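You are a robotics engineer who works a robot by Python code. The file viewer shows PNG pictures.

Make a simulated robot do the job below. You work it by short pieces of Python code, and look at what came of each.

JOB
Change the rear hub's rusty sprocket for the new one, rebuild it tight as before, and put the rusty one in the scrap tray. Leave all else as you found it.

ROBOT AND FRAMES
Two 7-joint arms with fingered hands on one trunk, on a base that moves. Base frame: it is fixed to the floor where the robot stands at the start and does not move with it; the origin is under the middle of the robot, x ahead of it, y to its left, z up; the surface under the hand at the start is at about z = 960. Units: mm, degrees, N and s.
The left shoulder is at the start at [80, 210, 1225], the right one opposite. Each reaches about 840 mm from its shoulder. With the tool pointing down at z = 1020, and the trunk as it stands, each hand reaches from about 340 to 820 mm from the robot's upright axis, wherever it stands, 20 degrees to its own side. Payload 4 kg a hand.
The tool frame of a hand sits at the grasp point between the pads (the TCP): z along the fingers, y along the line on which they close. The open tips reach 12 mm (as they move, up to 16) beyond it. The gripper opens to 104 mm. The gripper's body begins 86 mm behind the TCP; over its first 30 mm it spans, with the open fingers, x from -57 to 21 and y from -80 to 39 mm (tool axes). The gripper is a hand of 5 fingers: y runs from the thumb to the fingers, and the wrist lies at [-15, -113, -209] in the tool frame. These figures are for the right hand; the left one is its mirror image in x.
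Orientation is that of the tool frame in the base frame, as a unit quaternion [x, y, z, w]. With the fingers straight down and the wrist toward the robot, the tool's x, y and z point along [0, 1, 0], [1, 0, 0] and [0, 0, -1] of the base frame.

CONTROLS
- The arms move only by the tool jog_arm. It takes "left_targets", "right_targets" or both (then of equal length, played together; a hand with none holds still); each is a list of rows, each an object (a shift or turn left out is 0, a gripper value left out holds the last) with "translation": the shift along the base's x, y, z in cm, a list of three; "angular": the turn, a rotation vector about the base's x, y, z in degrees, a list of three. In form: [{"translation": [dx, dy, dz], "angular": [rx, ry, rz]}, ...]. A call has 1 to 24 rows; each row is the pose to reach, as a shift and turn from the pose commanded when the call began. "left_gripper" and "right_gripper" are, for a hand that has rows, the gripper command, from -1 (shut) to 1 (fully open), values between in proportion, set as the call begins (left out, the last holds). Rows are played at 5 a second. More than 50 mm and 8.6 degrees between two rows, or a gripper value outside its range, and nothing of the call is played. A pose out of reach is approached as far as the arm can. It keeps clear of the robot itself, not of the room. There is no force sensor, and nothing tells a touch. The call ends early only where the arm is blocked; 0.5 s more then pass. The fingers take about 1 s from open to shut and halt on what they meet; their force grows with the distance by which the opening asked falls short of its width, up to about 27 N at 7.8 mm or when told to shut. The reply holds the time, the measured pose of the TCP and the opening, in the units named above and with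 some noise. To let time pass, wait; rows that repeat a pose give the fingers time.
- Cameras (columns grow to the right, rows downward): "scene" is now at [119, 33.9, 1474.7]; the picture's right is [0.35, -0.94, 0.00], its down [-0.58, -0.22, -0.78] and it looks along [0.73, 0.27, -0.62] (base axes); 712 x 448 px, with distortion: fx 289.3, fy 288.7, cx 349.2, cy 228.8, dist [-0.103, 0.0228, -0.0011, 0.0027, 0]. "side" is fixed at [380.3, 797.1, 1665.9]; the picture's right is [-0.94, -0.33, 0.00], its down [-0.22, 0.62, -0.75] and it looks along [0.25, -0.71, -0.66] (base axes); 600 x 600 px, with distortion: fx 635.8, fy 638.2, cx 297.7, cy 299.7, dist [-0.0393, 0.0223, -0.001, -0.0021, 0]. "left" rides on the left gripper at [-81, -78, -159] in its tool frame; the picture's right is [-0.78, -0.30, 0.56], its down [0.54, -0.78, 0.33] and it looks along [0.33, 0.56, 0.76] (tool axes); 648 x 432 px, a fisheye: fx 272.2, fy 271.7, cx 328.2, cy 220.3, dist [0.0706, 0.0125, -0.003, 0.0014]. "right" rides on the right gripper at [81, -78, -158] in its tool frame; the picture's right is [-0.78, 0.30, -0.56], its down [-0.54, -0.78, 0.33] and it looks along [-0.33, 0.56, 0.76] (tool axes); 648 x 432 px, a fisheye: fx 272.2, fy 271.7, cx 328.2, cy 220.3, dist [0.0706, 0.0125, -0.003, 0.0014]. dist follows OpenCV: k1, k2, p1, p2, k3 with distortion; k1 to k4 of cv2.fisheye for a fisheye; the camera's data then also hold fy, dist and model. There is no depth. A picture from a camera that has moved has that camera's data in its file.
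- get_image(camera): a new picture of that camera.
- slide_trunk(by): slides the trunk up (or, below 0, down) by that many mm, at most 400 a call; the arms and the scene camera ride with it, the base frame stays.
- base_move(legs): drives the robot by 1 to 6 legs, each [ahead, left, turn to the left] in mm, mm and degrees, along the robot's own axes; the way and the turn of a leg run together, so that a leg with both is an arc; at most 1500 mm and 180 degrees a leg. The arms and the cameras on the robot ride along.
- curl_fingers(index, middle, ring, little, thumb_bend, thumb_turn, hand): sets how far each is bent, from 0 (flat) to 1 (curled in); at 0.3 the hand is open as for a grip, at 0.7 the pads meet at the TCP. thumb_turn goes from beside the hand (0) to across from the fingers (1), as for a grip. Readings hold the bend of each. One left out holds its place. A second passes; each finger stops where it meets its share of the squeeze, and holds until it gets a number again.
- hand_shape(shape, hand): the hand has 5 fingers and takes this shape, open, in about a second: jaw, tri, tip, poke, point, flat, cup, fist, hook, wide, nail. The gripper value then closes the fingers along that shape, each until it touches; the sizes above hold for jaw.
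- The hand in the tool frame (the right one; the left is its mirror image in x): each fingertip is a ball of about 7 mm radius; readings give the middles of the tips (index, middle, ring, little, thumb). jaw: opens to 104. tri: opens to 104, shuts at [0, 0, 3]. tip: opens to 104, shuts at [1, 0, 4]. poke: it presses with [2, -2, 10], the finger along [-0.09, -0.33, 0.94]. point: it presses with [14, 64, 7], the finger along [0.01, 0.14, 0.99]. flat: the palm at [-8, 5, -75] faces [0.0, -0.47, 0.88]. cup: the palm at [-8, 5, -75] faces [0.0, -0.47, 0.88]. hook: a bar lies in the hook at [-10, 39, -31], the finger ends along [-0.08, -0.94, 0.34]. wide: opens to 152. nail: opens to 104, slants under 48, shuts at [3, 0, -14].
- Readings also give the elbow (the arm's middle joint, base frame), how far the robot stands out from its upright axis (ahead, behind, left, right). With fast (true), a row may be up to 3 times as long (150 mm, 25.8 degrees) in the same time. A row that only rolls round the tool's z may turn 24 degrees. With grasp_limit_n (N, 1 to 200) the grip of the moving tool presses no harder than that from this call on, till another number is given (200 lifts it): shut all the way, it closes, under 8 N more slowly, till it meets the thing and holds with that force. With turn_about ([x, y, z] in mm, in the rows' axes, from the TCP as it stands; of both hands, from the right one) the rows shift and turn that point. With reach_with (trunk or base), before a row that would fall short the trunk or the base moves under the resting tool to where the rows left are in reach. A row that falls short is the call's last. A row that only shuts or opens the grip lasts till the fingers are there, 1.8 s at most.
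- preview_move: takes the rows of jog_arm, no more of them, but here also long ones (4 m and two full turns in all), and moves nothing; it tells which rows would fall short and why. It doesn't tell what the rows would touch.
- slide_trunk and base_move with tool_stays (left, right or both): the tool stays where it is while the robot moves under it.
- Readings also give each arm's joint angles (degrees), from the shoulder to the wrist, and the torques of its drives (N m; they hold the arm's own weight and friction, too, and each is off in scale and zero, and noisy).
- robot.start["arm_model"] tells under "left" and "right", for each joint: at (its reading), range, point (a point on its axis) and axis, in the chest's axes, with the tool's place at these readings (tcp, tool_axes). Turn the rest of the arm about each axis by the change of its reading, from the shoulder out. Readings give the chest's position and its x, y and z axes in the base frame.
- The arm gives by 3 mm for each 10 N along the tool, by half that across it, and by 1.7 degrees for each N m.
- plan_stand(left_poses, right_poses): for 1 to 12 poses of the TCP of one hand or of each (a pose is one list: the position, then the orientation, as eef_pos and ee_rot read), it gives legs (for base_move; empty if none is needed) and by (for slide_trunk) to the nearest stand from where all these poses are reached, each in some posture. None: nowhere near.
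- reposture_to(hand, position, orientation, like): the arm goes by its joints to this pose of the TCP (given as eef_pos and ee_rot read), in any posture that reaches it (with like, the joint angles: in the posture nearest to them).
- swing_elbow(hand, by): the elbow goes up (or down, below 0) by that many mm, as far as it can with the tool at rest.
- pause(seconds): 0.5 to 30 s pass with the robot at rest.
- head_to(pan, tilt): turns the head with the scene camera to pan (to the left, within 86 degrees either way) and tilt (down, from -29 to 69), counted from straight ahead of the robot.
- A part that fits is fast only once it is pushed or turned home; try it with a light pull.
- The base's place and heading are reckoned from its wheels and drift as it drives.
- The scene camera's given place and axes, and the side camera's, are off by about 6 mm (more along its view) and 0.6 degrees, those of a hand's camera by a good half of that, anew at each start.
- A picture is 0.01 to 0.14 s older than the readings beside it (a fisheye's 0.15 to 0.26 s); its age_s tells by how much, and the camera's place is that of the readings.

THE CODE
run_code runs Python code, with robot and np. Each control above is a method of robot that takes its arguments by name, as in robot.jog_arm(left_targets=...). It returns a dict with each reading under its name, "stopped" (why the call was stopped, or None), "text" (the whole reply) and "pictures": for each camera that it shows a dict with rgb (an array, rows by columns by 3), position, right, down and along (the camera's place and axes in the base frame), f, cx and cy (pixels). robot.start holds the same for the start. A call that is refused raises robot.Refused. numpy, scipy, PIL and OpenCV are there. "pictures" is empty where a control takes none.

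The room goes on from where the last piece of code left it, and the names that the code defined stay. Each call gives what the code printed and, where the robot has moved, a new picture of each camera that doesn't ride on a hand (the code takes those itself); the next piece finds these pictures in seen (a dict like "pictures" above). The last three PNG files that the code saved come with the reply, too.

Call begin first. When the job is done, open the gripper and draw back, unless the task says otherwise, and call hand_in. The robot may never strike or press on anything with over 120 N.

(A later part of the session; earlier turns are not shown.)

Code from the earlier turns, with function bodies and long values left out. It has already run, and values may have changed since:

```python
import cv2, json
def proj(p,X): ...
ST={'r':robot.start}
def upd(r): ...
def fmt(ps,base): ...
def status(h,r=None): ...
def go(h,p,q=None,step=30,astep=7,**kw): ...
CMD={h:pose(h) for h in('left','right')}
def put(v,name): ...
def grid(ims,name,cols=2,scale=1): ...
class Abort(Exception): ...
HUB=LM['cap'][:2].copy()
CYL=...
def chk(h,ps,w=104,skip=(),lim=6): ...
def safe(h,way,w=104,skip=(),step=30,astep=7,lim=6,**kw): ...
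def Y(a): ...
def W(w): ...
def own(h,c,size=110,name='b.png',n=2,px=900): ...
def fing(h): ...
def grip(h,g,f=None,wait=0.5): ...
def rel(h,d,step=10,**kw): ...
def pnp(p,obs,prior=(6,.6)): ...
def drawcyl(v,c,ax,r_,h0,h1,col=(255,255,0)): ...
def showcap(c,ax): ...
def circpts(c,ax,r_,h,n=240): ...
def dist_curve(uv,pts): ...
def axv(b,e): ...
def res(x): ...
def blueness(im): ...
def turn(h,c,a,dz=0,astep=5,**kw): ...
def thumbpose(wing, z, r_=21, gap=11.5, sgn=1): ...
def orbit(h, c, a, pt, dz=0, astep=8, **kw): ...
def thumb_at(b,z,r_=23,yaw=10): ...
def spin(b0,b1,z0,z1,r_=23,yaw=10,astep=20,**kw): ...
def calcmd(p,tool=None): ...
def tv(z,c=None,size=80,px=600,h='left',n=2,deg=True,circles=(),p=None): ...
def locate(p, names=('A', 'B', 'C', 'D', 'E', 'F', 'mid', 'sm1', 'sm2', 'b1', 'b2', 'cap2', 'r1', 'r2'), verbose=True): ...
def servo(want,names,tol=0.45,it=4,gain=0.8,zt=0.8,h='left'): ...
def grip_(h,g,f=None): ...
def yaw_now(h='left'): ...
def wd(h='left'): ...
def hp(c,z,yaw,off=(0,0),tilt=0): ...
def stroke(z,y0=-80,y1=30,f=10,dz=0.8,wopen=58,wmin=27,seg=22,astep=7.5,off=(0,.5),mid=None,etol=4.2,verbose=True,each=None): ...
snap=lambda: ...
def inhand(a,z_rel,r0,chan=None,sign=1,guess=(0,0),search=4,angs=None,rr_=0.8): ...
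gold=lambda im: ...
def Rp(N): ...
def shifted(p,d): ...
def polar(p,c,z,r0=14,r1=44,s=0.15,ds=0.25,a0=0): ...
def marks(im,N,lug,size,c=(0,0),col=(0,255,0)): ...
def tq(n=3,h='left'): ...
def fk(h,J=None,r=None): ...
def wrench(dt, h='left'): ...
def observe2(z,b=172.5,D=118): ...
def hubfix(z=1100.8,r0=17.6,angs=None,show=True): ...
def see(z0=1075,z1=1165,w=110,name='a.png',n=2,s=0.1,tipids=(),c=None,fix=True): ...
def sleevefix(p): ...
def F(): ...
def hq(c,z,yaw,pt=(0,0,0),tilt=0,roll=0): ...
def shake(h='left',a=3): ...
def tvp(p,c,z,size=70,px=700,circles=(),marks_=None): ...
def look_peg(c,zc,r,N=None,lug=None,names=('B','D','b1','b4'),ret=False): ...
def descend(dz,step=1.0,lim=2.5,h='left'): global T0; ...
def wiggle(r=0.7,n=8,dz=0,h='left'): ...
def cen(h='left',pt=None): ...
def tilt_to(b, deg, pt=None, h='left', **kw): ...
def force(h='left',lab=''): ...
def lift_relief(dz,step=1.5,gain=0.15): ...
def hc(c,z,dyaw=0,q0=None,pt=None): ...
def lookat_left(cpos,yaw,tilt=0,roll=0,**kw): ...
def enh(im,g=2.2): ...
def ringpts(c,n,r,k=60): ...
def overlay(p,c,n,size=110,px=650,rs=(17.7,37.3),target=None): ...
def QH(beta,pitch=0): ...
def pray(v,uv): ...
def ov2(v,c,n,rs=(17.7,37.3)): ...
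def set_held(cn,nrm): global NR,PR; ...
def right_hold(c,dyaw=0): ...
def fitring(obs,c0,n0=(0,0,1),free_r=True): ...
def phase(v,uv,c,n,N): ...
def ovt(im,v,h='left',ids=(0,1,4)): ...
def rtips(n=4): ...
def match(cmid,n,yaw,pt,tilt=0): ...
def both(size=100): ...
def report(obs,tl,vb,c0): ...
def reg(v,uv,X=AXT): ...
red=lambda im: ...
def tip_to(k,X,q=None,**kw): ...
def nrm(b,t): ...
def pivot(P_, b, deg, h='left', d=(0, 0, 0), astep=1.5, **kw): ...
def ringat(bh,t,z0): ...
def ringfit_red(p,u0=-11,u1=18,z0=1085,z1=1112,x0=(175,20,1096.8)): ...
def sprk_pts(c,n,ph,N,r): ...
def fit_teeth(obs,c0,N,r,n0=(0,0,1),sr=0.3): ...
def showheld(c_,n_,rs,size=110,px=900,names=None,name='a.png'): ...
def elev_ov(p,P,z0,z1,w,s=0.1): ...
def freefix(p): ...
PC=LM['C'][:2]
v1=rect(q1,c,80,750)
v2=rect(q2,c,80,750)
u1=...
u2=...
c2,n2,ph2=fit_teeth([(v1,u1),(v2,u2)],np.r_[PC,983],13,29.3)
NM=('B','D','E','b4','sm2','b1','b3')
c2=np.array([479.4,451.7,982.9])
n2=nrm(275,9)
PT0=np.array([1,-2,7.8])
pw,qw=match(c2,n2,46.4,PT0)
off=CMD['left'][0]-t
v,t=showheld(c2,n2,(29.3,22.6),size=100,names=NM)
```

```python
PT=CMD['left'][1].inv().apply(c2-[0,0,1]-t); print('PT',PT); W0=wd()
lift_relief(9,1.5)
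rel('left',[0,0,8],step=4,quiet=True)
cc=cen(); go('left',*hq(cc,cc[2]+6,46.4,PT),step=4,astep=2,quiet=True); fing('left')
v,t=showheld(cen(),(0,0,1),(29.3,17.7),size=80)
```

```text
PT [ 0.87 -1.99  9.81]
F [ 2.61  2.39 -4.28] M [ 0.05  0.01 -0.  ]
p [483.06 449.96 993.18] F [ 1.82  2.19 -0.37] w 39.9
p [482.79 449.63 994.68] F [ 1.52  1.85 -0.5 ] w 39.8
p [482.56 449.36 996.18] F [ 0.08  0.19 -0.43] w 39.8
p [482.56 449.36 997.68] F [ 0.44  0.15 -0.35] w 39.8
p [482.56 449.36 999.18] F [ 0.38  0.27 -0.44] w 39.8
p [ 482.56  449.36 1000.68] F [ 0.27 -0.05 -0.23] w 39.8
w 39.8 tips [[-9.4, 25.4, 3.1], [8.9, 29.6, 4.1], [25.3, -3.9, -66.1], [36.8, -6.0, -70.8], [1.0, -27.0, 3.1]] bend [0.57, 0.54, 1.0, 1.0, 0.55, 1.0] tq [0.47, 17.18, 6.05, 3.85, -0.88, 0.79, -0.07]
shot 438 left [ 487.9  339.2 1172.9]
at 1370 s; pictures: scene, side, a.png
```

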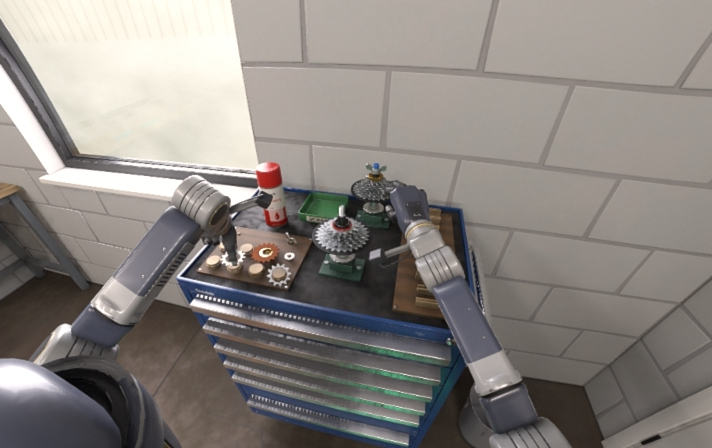

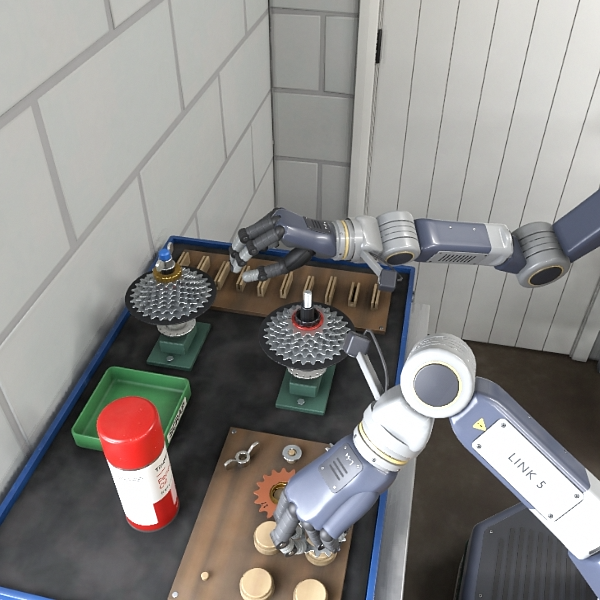

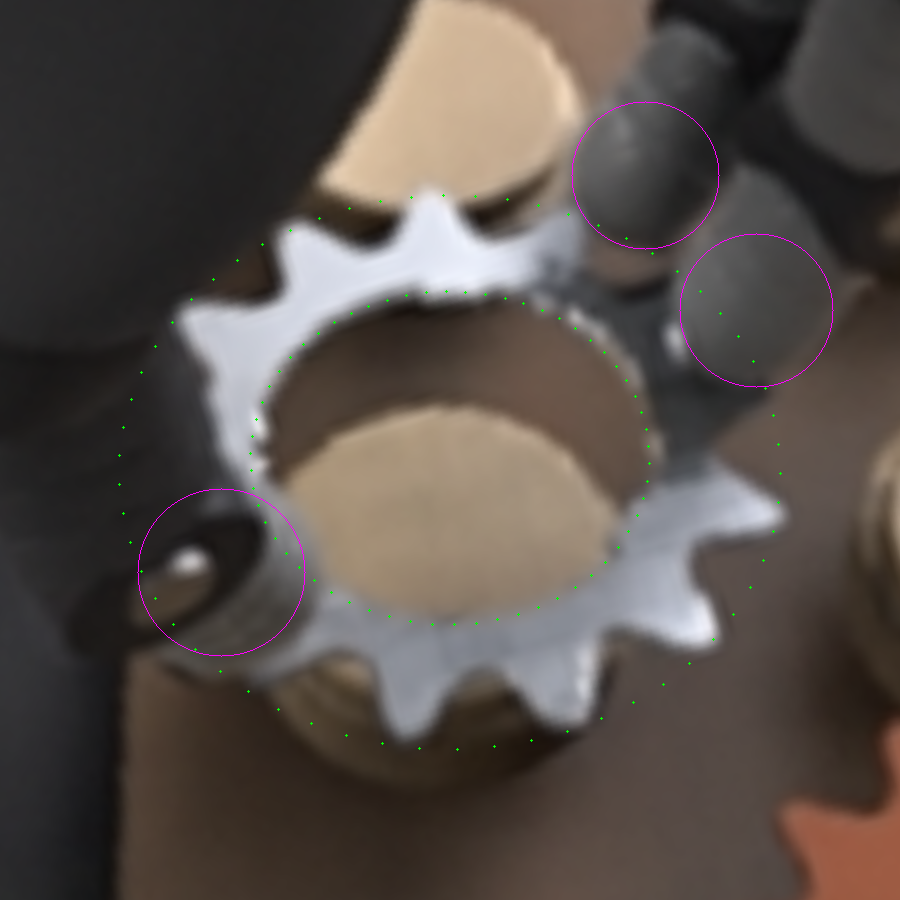

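```python
ul=[(180,315),(290,222),(432,188),(787,515),(712,642),(570,725),(407,738),(255,685)]
cl,nl,phl=fit_teeth([(v,ul)],cen(),13,29.3,sr=.02); print(cen()); gap=(phl+180/13-226.4+180/13)%(360/13)-180/13+226.4; print('thumb gap',gap,'lug',gap-9.23)
LUGREL=gap-9.23-46.4; yw=155-LUGREL; print('yaw for lug 155',yw)
CYL.pop('s2',None); cc=cen()
way=[hq(cc,1100,46.4,PT),hq((500,380),1165,15,PT),hq(HUB,1165,yw,PT)]
safe('left',way,w=55,step=18,astep=4,quiet=True)
go('left',*hq(HUB,1108,yw,PT),step=6,quiet=True); fing('left')
v,t=showheld(cen(),(0,0,1),(29.3,17.7),size=80,name='b.png')
see(1088,1123,80,'a.png',fix=False,s=0.06)
```

```text
c [ 481.19  450.83 1005.  ] tilt 1.8 low side 234 tooth phase 16.9 dr -0.00 rms 0.21
[ 480.42  450.06 1004.89]
thumb gap 224.60989781877228 lug 215.3798978187723
yaw for lug 155 -13.979897818772287
w 39.8 tips [[-9.4, 25.4, 3.1], [8.9, 29.6, 4.1], [25.3, -3.9, -66.1], [36.8, -6.0, -70.8], [1.0, -27.0, 3.1]] bend [0.57, 0.54, 1.0, 1.0, 0.55, 1.0] tq [0.29, 19.36, 6.75, 2.79, -0.39, 1.09, 0.01]
shot 439 left [ 483.2  152.2 1276.9]
shot 440 right [ 508.7  116.9 1103.1]
at 1380 s; pictures: scene, side, b.png, a.png
```

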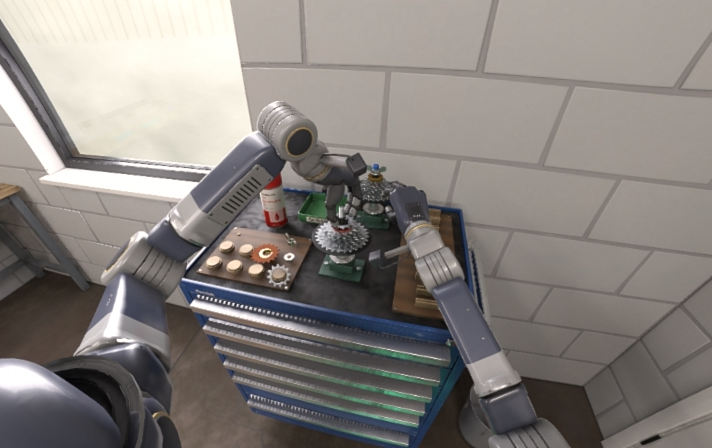

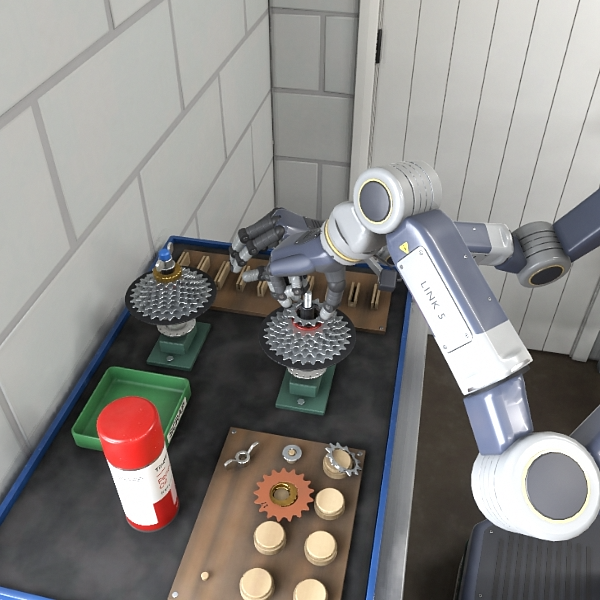

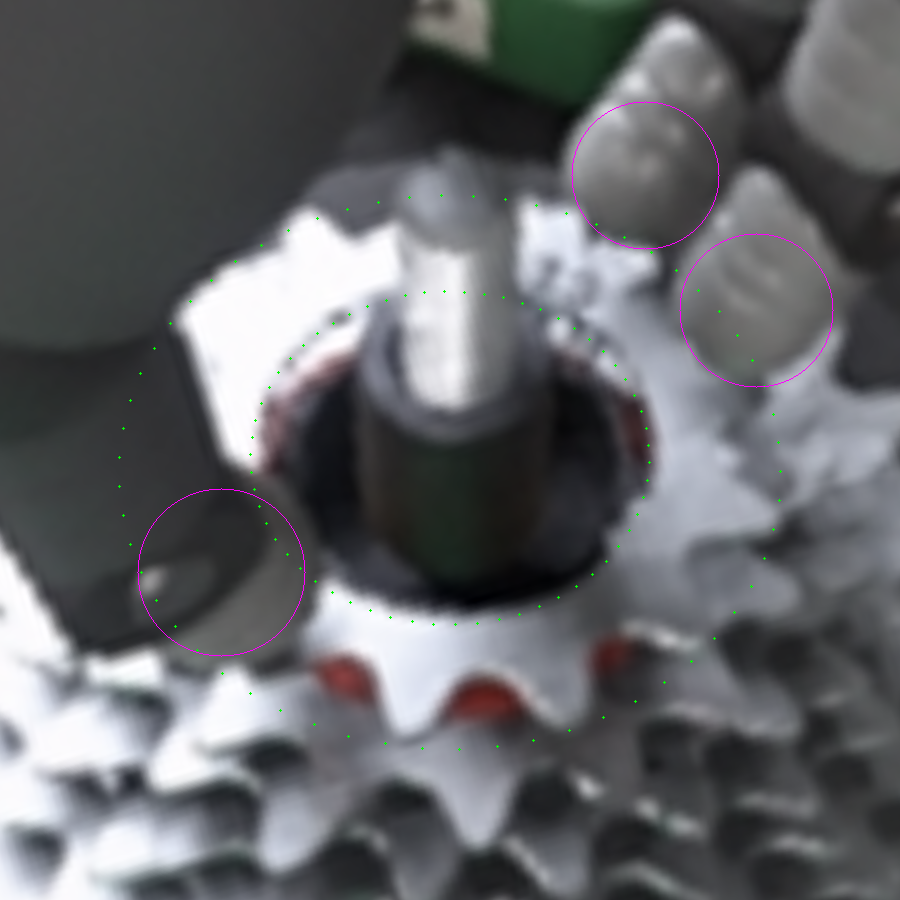

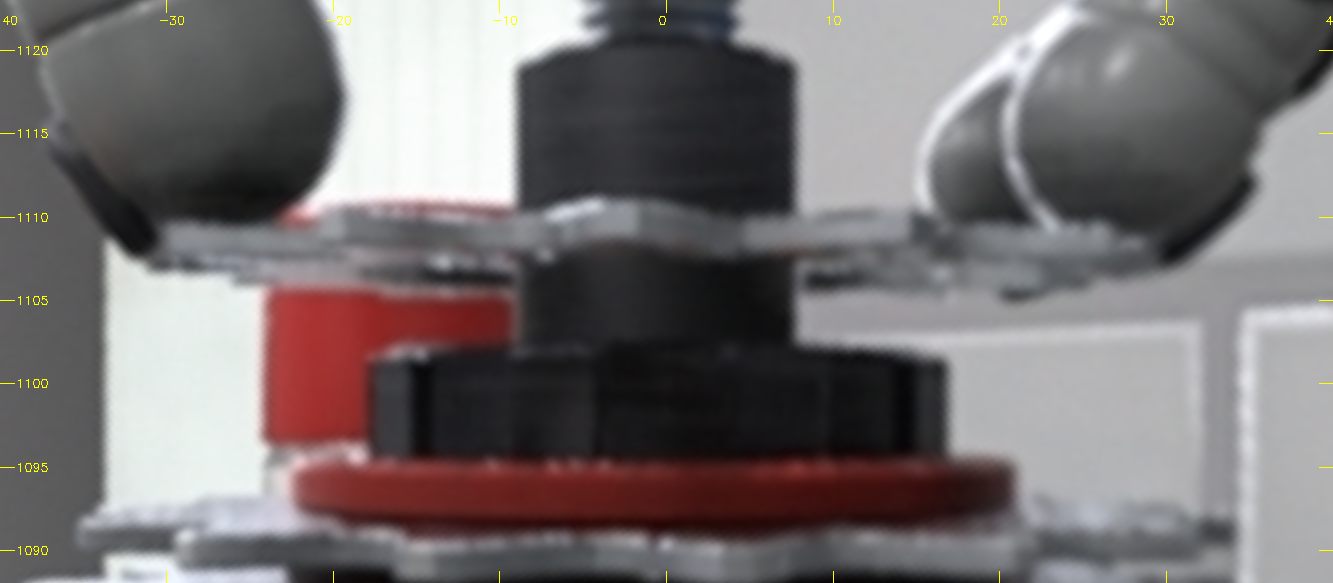

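```python
for X,uv in ((np.r_[HUB,1140.7],(457,196)),(np.r_[HUB,1118.2],(455,371))): print(proj(v,[X]),uv)
vv=reg(v,(455,371),np.r_[HUB,1118.2])
cl,nl,phl=fit_teeth([(vv,ul)],cen(),13,29.3,sr=.02)
d=cl-vv['position']; X=vv['position']+d*(1107.6-vv['position'][2])/d[2]; print('at z',X-np.r_[HUB,0], 'u',(X[:2]-HUB)@axv(325,0)[:2])
im=v['rgb'].copy()
for z,r_ in ((1118.2,8.3),(1140.7,5),(1101.3,17.3),(1094.7,21.5)):
    for uv in proj(vv,ringpts(np.r_[HUB,z],np.array([0,0,1.]),r_)): cv2.circle(im,tuple(np.round(uv).astype(int)),1,(255,255,0),-1)
put(im,'b.png')
```

```text
[[449.5  214.36]] (457, 196)
[[449.5  383.38]] (455, 371)
shift [-0.99 -0.11 -0.58]
c [ 578.02  214.05 1107.53] tilt 1.8 low side 173 tooth phase 11.9 dr -0.00 rms 0.21
at z [   0.02   -0.42 1107.6 ] u 0.2566038509800589
at 1380 s; pictures: b.png
```

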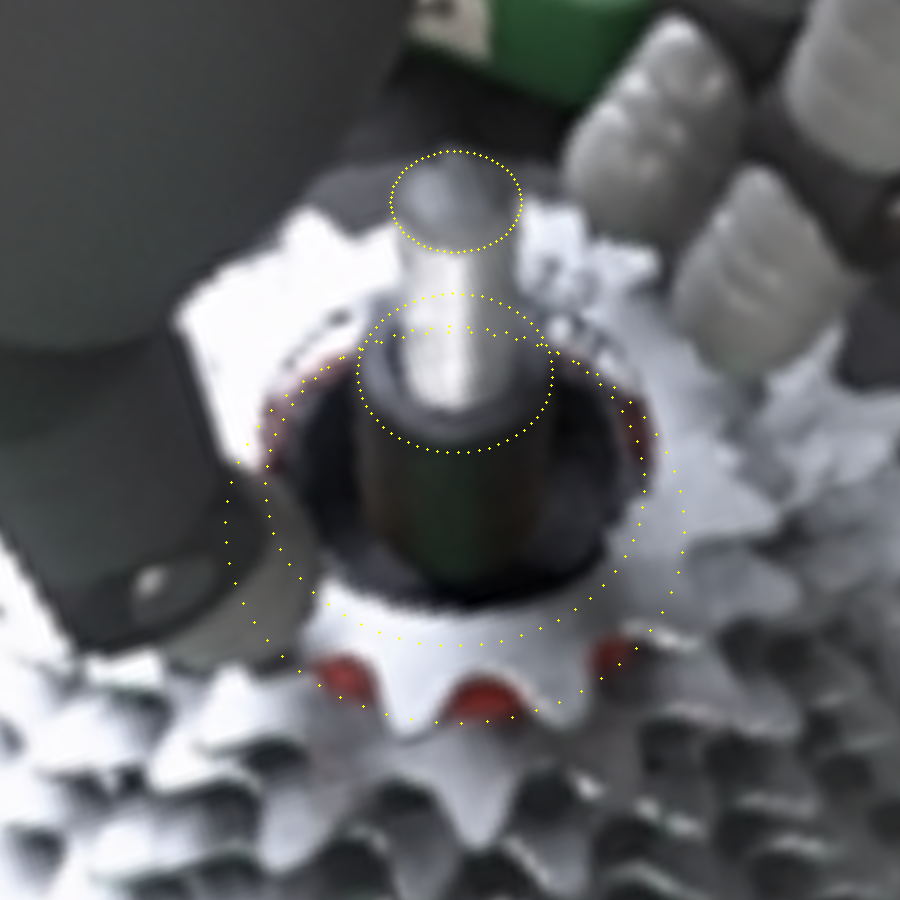

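```python
rel('left',[0.9,0.5,-3.5],step=2,quiet=True); T0=tq(3)
hit=descend(3.6,0.6,1.8); print(hit,cen())
see(1088,1118,80,'a.png',fix=False,s=0.06)
v,t=showheld(cen(),CMD['left'][1].apply([0,0,-1]),(),size=80,name='b.png')
```

```text
z 1113.7 F [ 1.58 -0.42 -1.34] w 39.5
z 1113.1 F [ 1.25  0.6  -2.89] w 39.5
True [ 578.86  214.95 1103.3 ]
shot 441 right [ 508.5  116.7 1103.2]
shot 442 left [ 485.7  154.5 1270.8]
at 1384 s; pictures: scene, side, a.png, b.png
```

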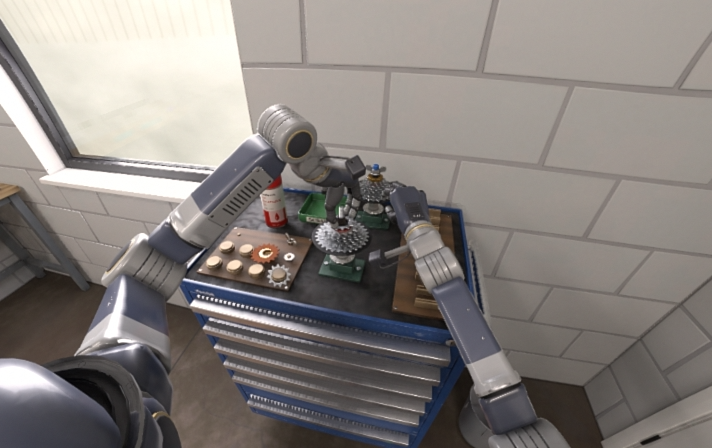

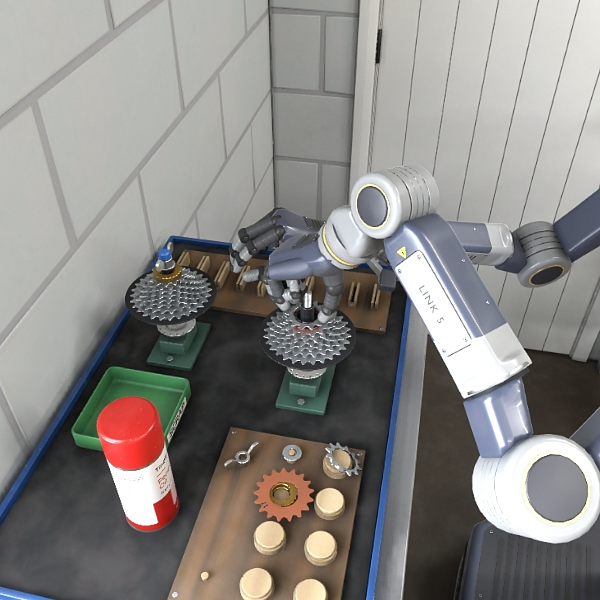

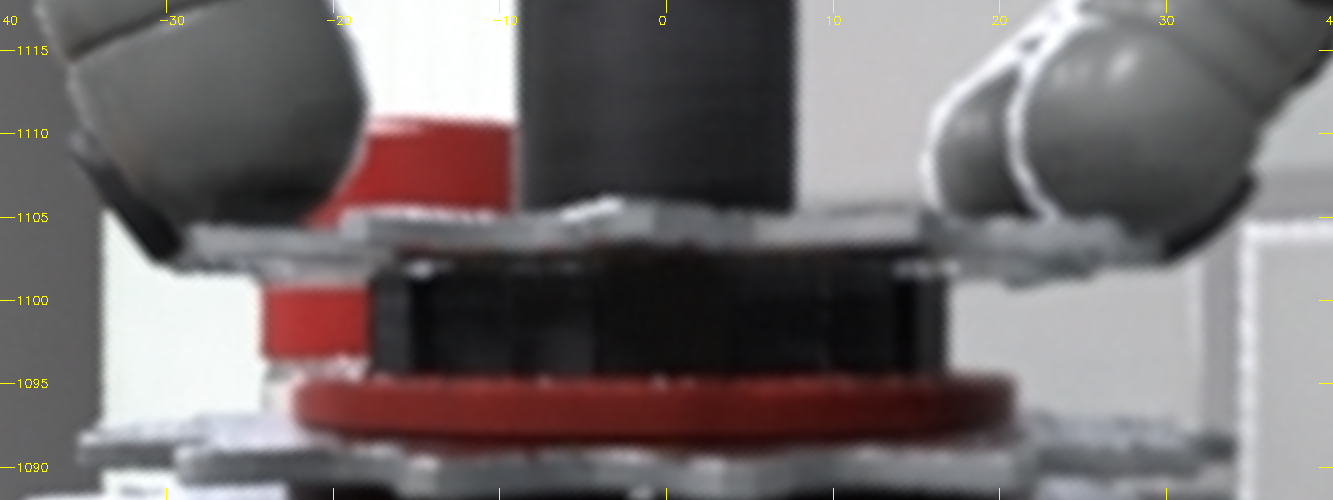

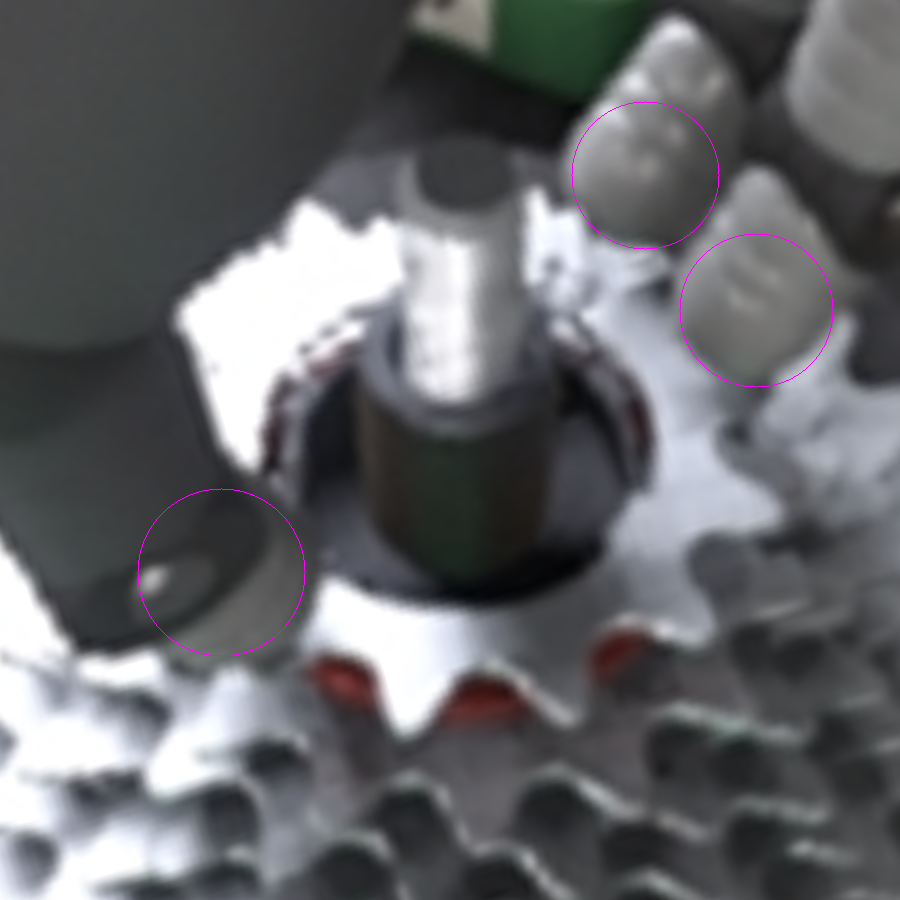

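```python
rel('left',[0,0,0.3],quiet=True); d=axv(222,0); ims=[]; ims2=[]
for k in range(4):
    rel('left',0.6*d,quiet=True); f=force(lab=str(k)); ims.append(see(1088,1118,80,None,fix=False,n=1)); ims2.append(showheld(cen(),np.array([0,0,1.]),(),size=70,px=500,name=None)[0]['rgb'])
    if f@d>2.2: break
grid(ims,'a.png',2); grid(ims2,'b.png',2); fing('left')
```

```text
0 c [ 578.42  214.55 1103.6 ] F [-0.18  0.02 -0.1 ] w 39.3
shot 443 right [ 508.7  116.9 1103.1]
shot 444 left [ 485.2  152.7 1269.7]
1 c [ 577.97  214.15 1103.6 ] F [-0.08  0.06  0.04] w 39.3
shot 445 right [ 508.7  116.9 1103.1]
shot 446 left [ 485.1  152.7 1269.7]
2 c [ 577.52  213.74 1103.6 ] F [-0.89 -0.74  0.14] w 39.3
shot 447 right [ 508.7  117.  1103.1]
shot 448 left [ 485.   152.4 1269.7]
3 c [ 577.08  213.34 1103.6 ] F [-1.87 -1.29  0.3 ] w 39.3
shot 449 right [ 508.7  117.1 1103.1]
shot 450 left [ 483.9  152.5 1270.5]
w 39.3 tips [[-9.4, 25.4, 3.1], [8.9, 29.6, 4.1], [25.3, -3.9, -66.1], [36.8, -6.0, -70.8], [1.3, -25.0, 3.2]] bend [0.56, 0.53, 1.0, 1.0, 0.55, 1.0] tq [-0.41, 18.97, 6.71, 3.5, 0.29, 1.02, 0.07]
at 1390 s; pictures: scene, side, a.png, b.png
```

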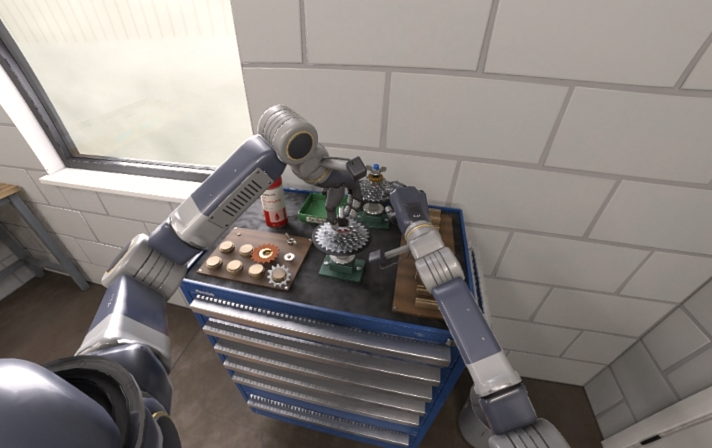

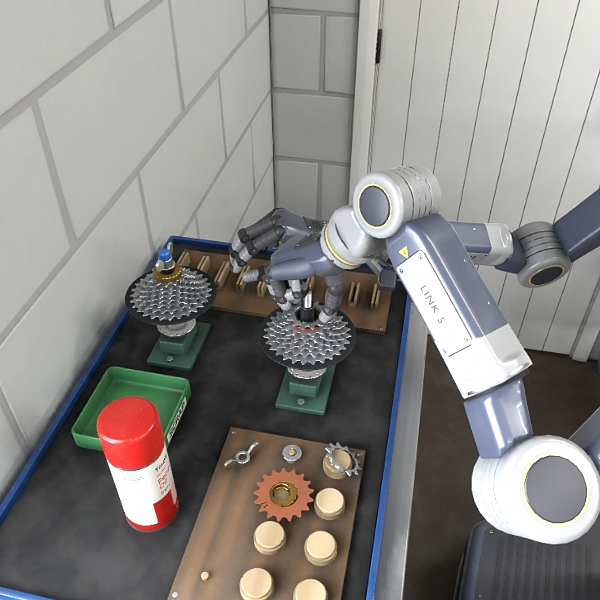

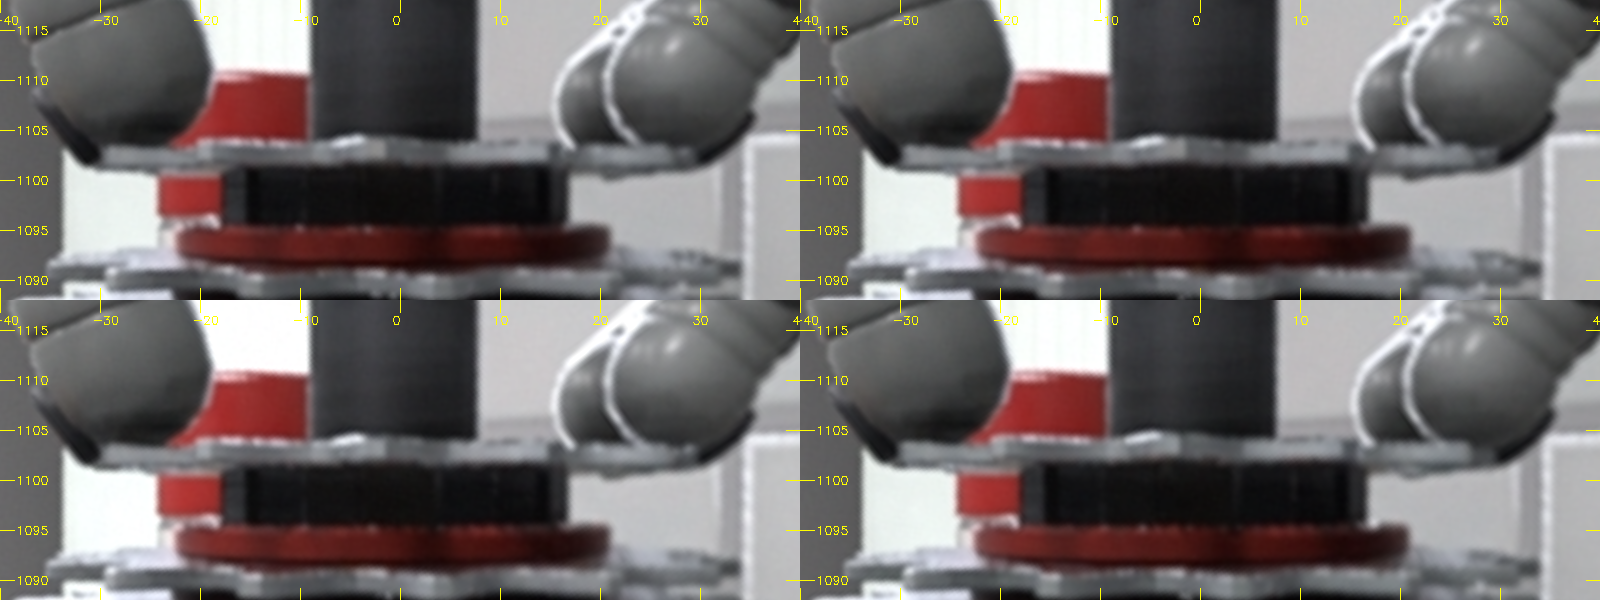

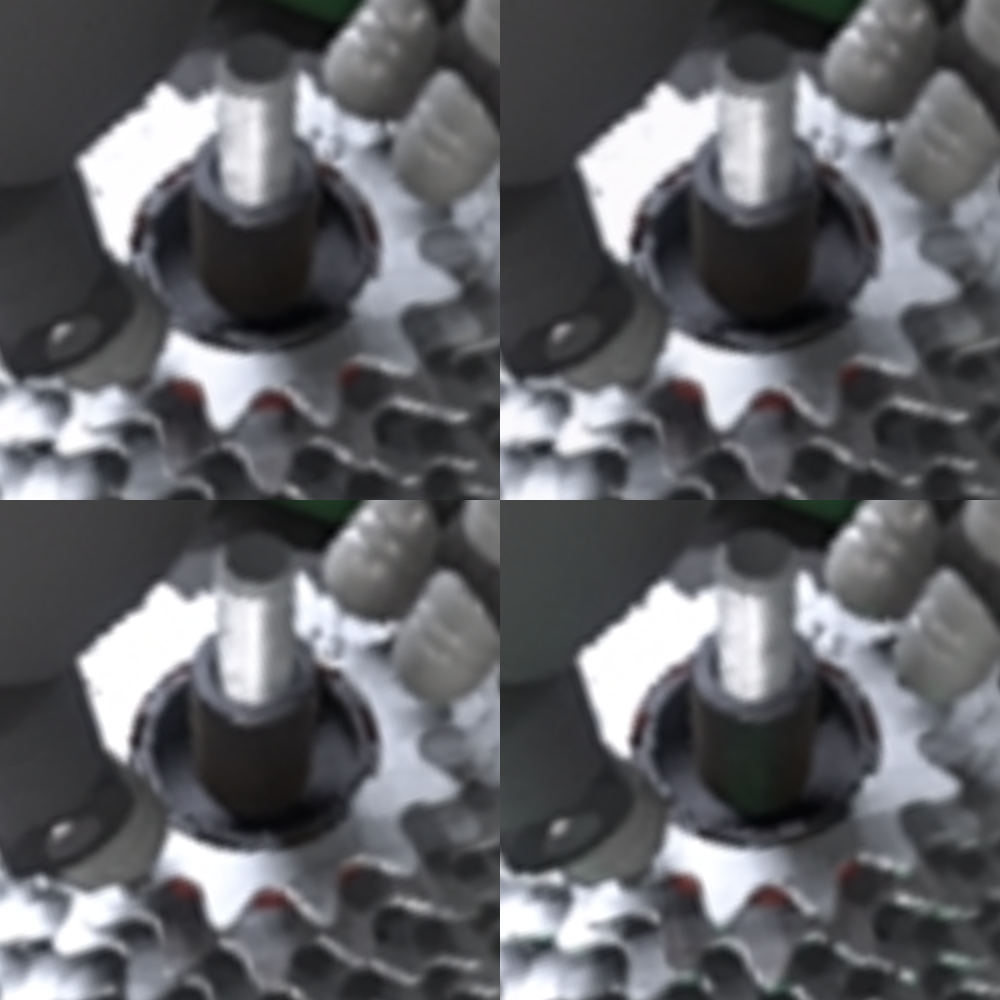

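```python
rel('left',[0.5,0.45,-0.8],quiet=True); force(); W0=wd()
try:
    for k in range(6):
        lift_relief(-1.0,1.0)
        f=wrench(np.array(ST['r']['left_joint torques'])-T0)
        if f[2]<-2.5: break
except Abort as e: print(e)
print(cen()); see(1088,1118,80,'a.png',fix=False,s=0.06)
v,t=showheld(cen(),np.array([0,0,1.]),(),size=80,name='b.png')
```

```text
c [ 577.58  213.79 1102.8 ] F [ 0.1  -0.08 -0.12] w 39.3
F [ 0.1  -0.08 -0.12] M [-0.02  0.02  0.01]
p [ 579.29  212.47 1111.61] F [-1.36 -1.01 -2.48] w 39.6
F [-1.36 -1.01 -2.48] M [-0.04 -0.01 -0.01]
p [ 579.5   212.47 1110.61] F [-1.71 -1.75 -3.65] w 39.6
[ 577.78  213.79 1100.8 ]
shot 451 right [ 508.7  117.  1103.1]
shot 452 left [ 483.5  153.1 1268. ]
at 1394 s; pictures: scene, side, a.png, b.png
```

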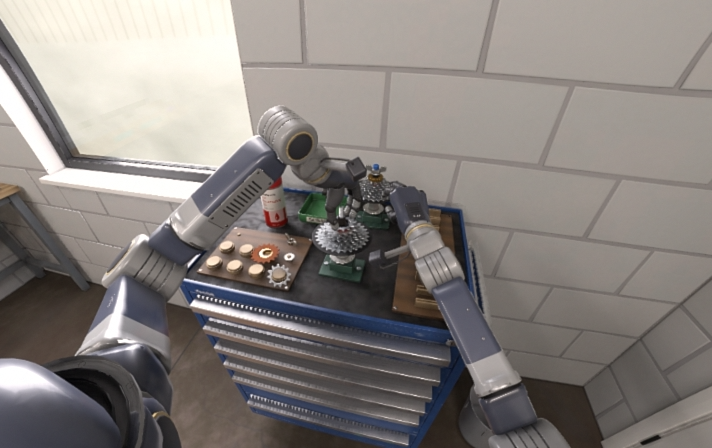

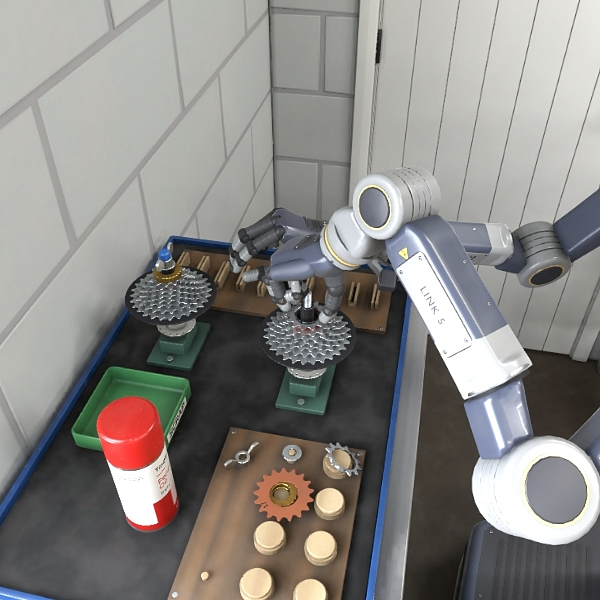

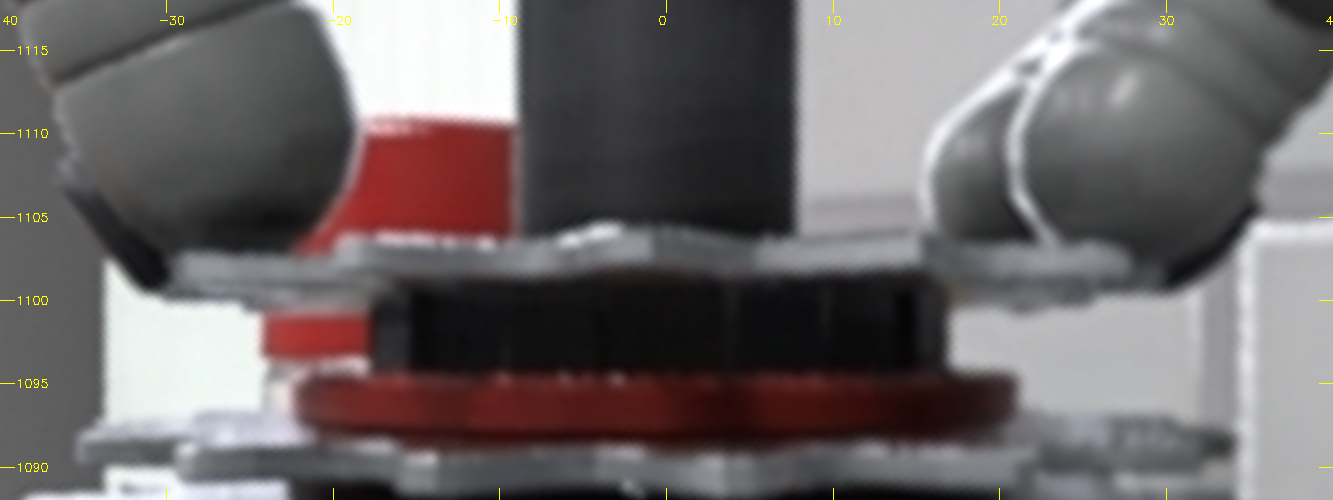

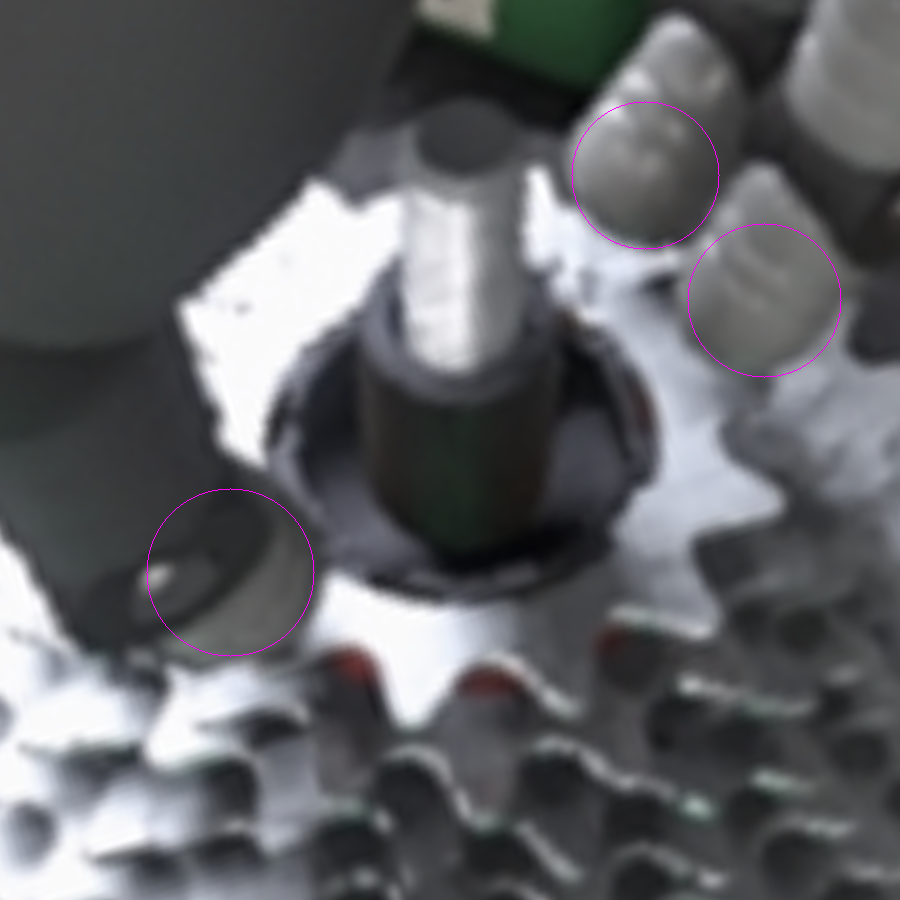

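```python
rel('left',[0.4,0.4,0.5],quiet=True); force(); ims=[]
for dy in (-2,-2,6,2,-4):
    turn('left',cen(),dy,astep=1,quiet=True); f=force(lab='yaw %.1f'%yaw_now()); ims.append(see(1088,1118,80,None,fix=False,n=1))
    if wd()<37 or f[2]>-0.6: break
grid(ims,'a.png',2); fing('left')
```

```text
c [ 578.18  214.19 1101.3 ] F [-1.45 -1.58 -3.85] w 39.6
yaw -16.0 c [ 578.18  214.19 1101.3 ] F [-2.06  0.09 -0.5 ] w 39.3
shot 453 right [ 508.8  116.8 1103.1]
w 39.3 tips [[-9.3, 26.4, 2.7], [8.9, 29.6, 4.1], [25.3, -3.9, -66.1], [36.8, -6.0, -70.8], [0.4, -26.5, 3.0]] bend [0.56, 0.53, 1.0, 1.0, 0.55, 1.0] tq [0.2, 18.54, 6.59, 3.12, -0.02, 0.7, -0.07]
at 1396 s; pictures: scene, side, a.png
```

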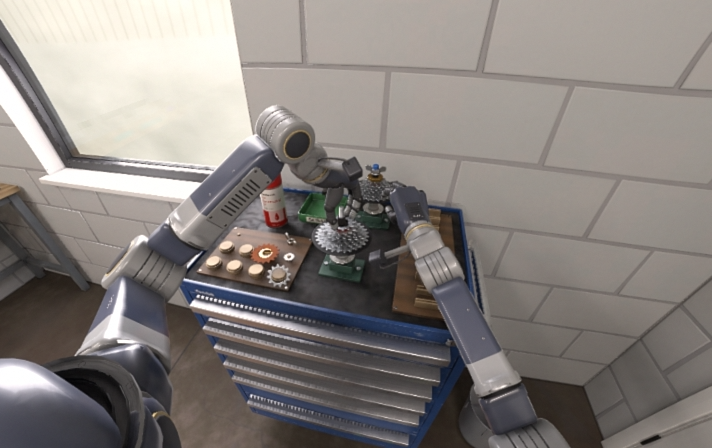

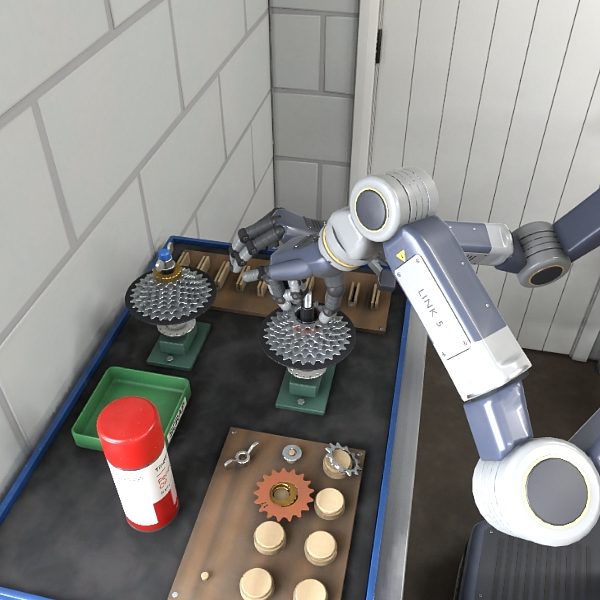

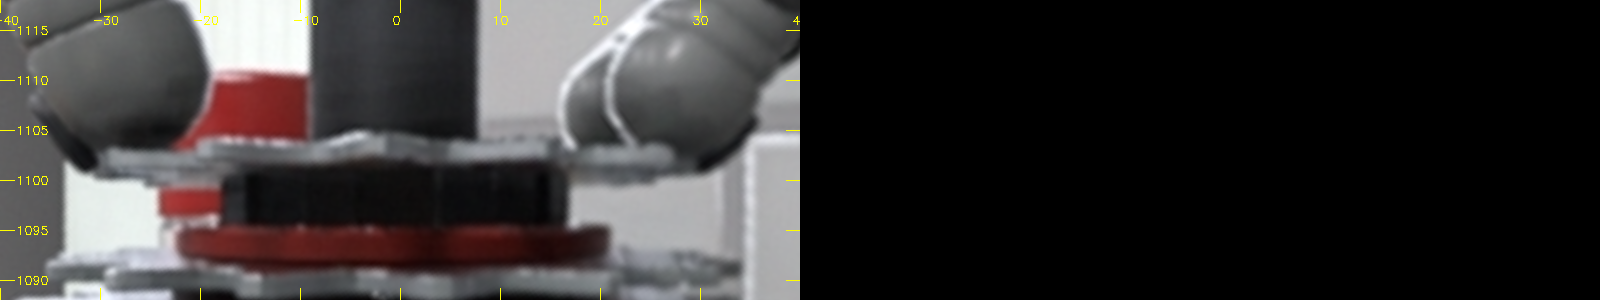

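```python
def stepdown(n=6,step=0.8,lim=2.5,gain=0.2):
    f=wrench(np.array(ST['r']['left_joint torques'])-T0)[:3]
    for k in range(n):
        d=-gain*np.where(np.abs(f[:2])>0.9,f[:2],0); rel('left',[d[0],d[1],-step],quiet=True); f=force(lab=str(k))
        if f[2]<-lim: return True
    return False
print(stepdown(7))
see(1088,1118,80,'a.png',fix=False,s=0.06)
v,t=showheld(cen(),np.array([0,0,1.]),(),size=80,name='b.png')
```

```text
0 c [ 578.59  214.19 1100.5 ] F [ 0.87 -0.36 -2.44] w 39.3
1 c [ 578.59  214.19 1099.7 ] F [-1.03  0.5  -4.54] w 39.6
True
shot 454 right [ 508.6  116.7 1103.2]
shot 455 left [ 480.9  156.7 1269.1]
at 1398 s; pictures: scene, side, a.png, b.png
```

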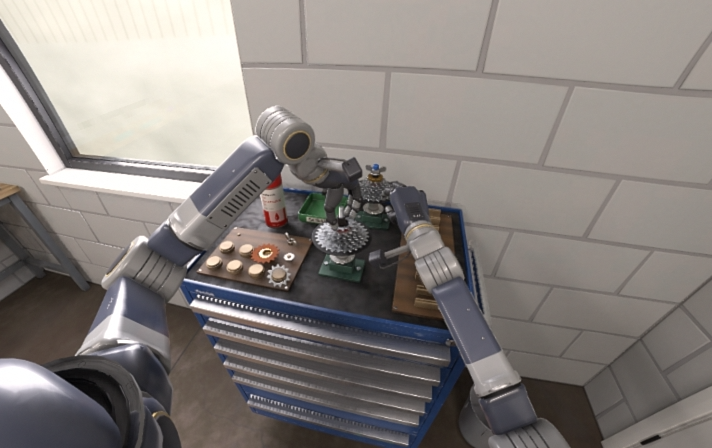

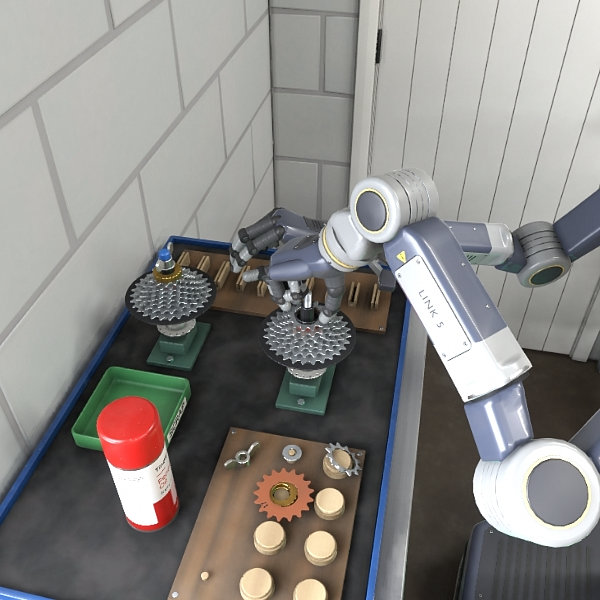

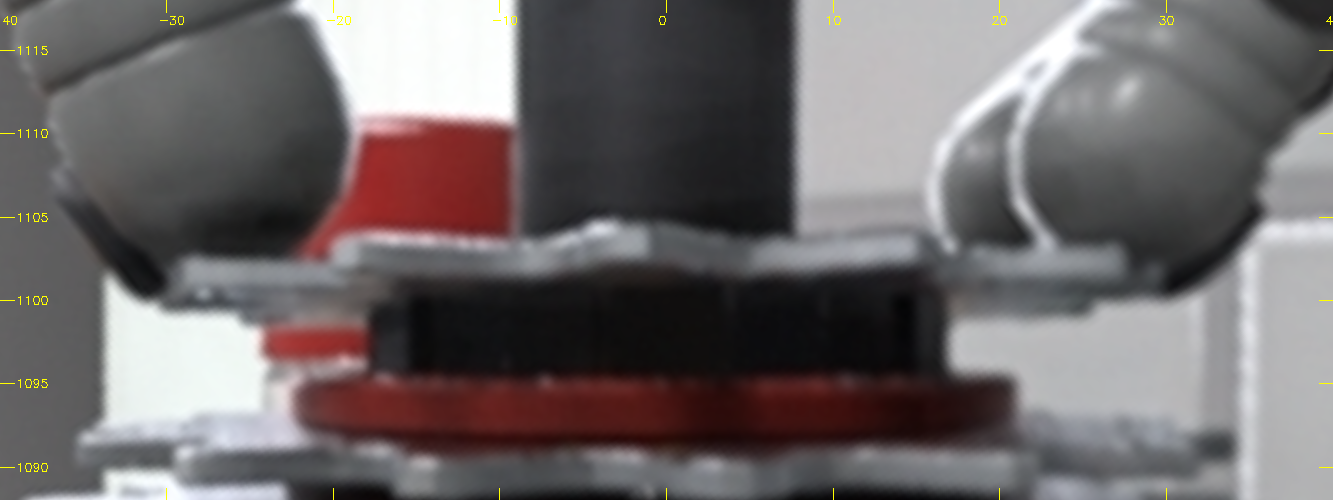

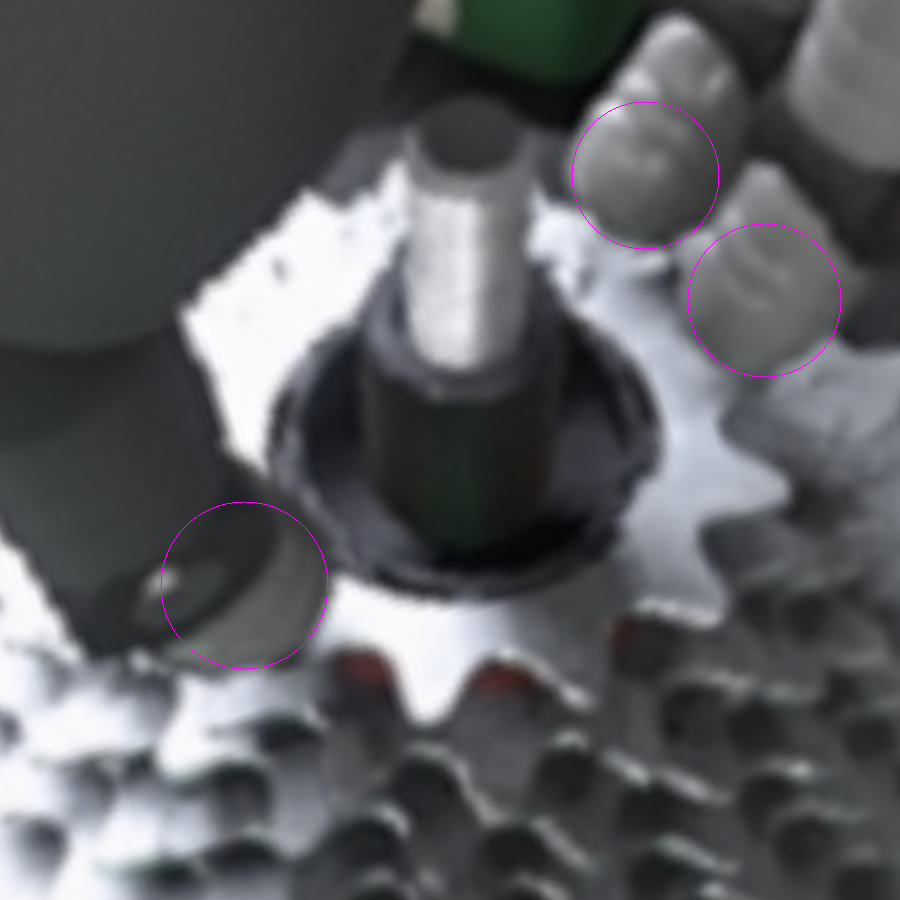

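```python
rel('left',[0,0,1.0],quiet=True); turn('left',cen(),1.5,astep=1,quiet=True); force()
grip('left',-1,4); ims=[see(1085,1115,80,None,fix=False,n=1)]
grip('left',W(46),4); ims.append(see(1085,1115,80,None,fix=False,n=1))
grip('left',W(55),4); ims.append(see(1085,1115,80,None,fix=False,n=1))
grip('left',W(66),6); ims.append(see(1085,1115,80,None,fix=False,n=1))
grid(ims,'a.png',2)
```

```text
c [ 578.59  214.19 1100.7 ] F [ 1.16 -0.41  1.43] w 39.5
w 39.3 tips [[-7.6, 25.3, 3.8], [9.2, 29.1, 3.5], [25.0, -4.6, -63.9], [36.8, -6.4, -69.5], [-0.8, -27.3, 3.7]] bend [0.56, 0.53, 1.0, 1.0, 0.56, 1.0] tq [0.08, 19.65, 6.8, 2.43, -0.33, 1.06, -0.03]
shot 456 right [ 508.7  116.8 1103.2]
w 45.9 tips [[-8.6, 30.2, 4.6], [9.3, 30.1, 3.8], [25.1, -7.4, -55.5], [37.3, -8.4, -61.7], [-0.7, -31.7, 3.1]] bend [0.52, 0.53, 0.95, 0.96, 0.52, 1.0] tq [0.08, 19.24, 6.8, 2.63, -0.27, 1.0, 0.0]
shot 457 right [ 508.7  116.9 1103.1]
w 53.3 tips [[-8.7, 33.9, 4.1], [8.8, 35.6, 4.1], [25.1, -7.4, -55.5], [37.3, -8.4, -61.7], [-0.5, -35.4, 3.4]] bend [0.49, 0.49, 0.95, 0.96, 0.51, 1.0] tq [0.21, 19.03, 6.95, 2.71, -0.29, 1.04, 0.0]
shot 458 right [ 508.7  116.9 1103.1]
w 64.8 tips [[-9.3, 40.6, 3.6], [8.8, 40.6, 3.7], [25.1, -7.4, -55.5], [37.3, -8.4, -61.7], [0.5, -40.6, 2.8]] bend [0.45, 0.45, 0.95, 0.96, 0.45, 0.99] tq [0.18, 19.26, 6.84, 2.66, -0.29, 1.02, -0.01]
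shot 459 right [ 508.7  116.9 1103.1]
at 1406 s; pictures: scene, side, a.png
```

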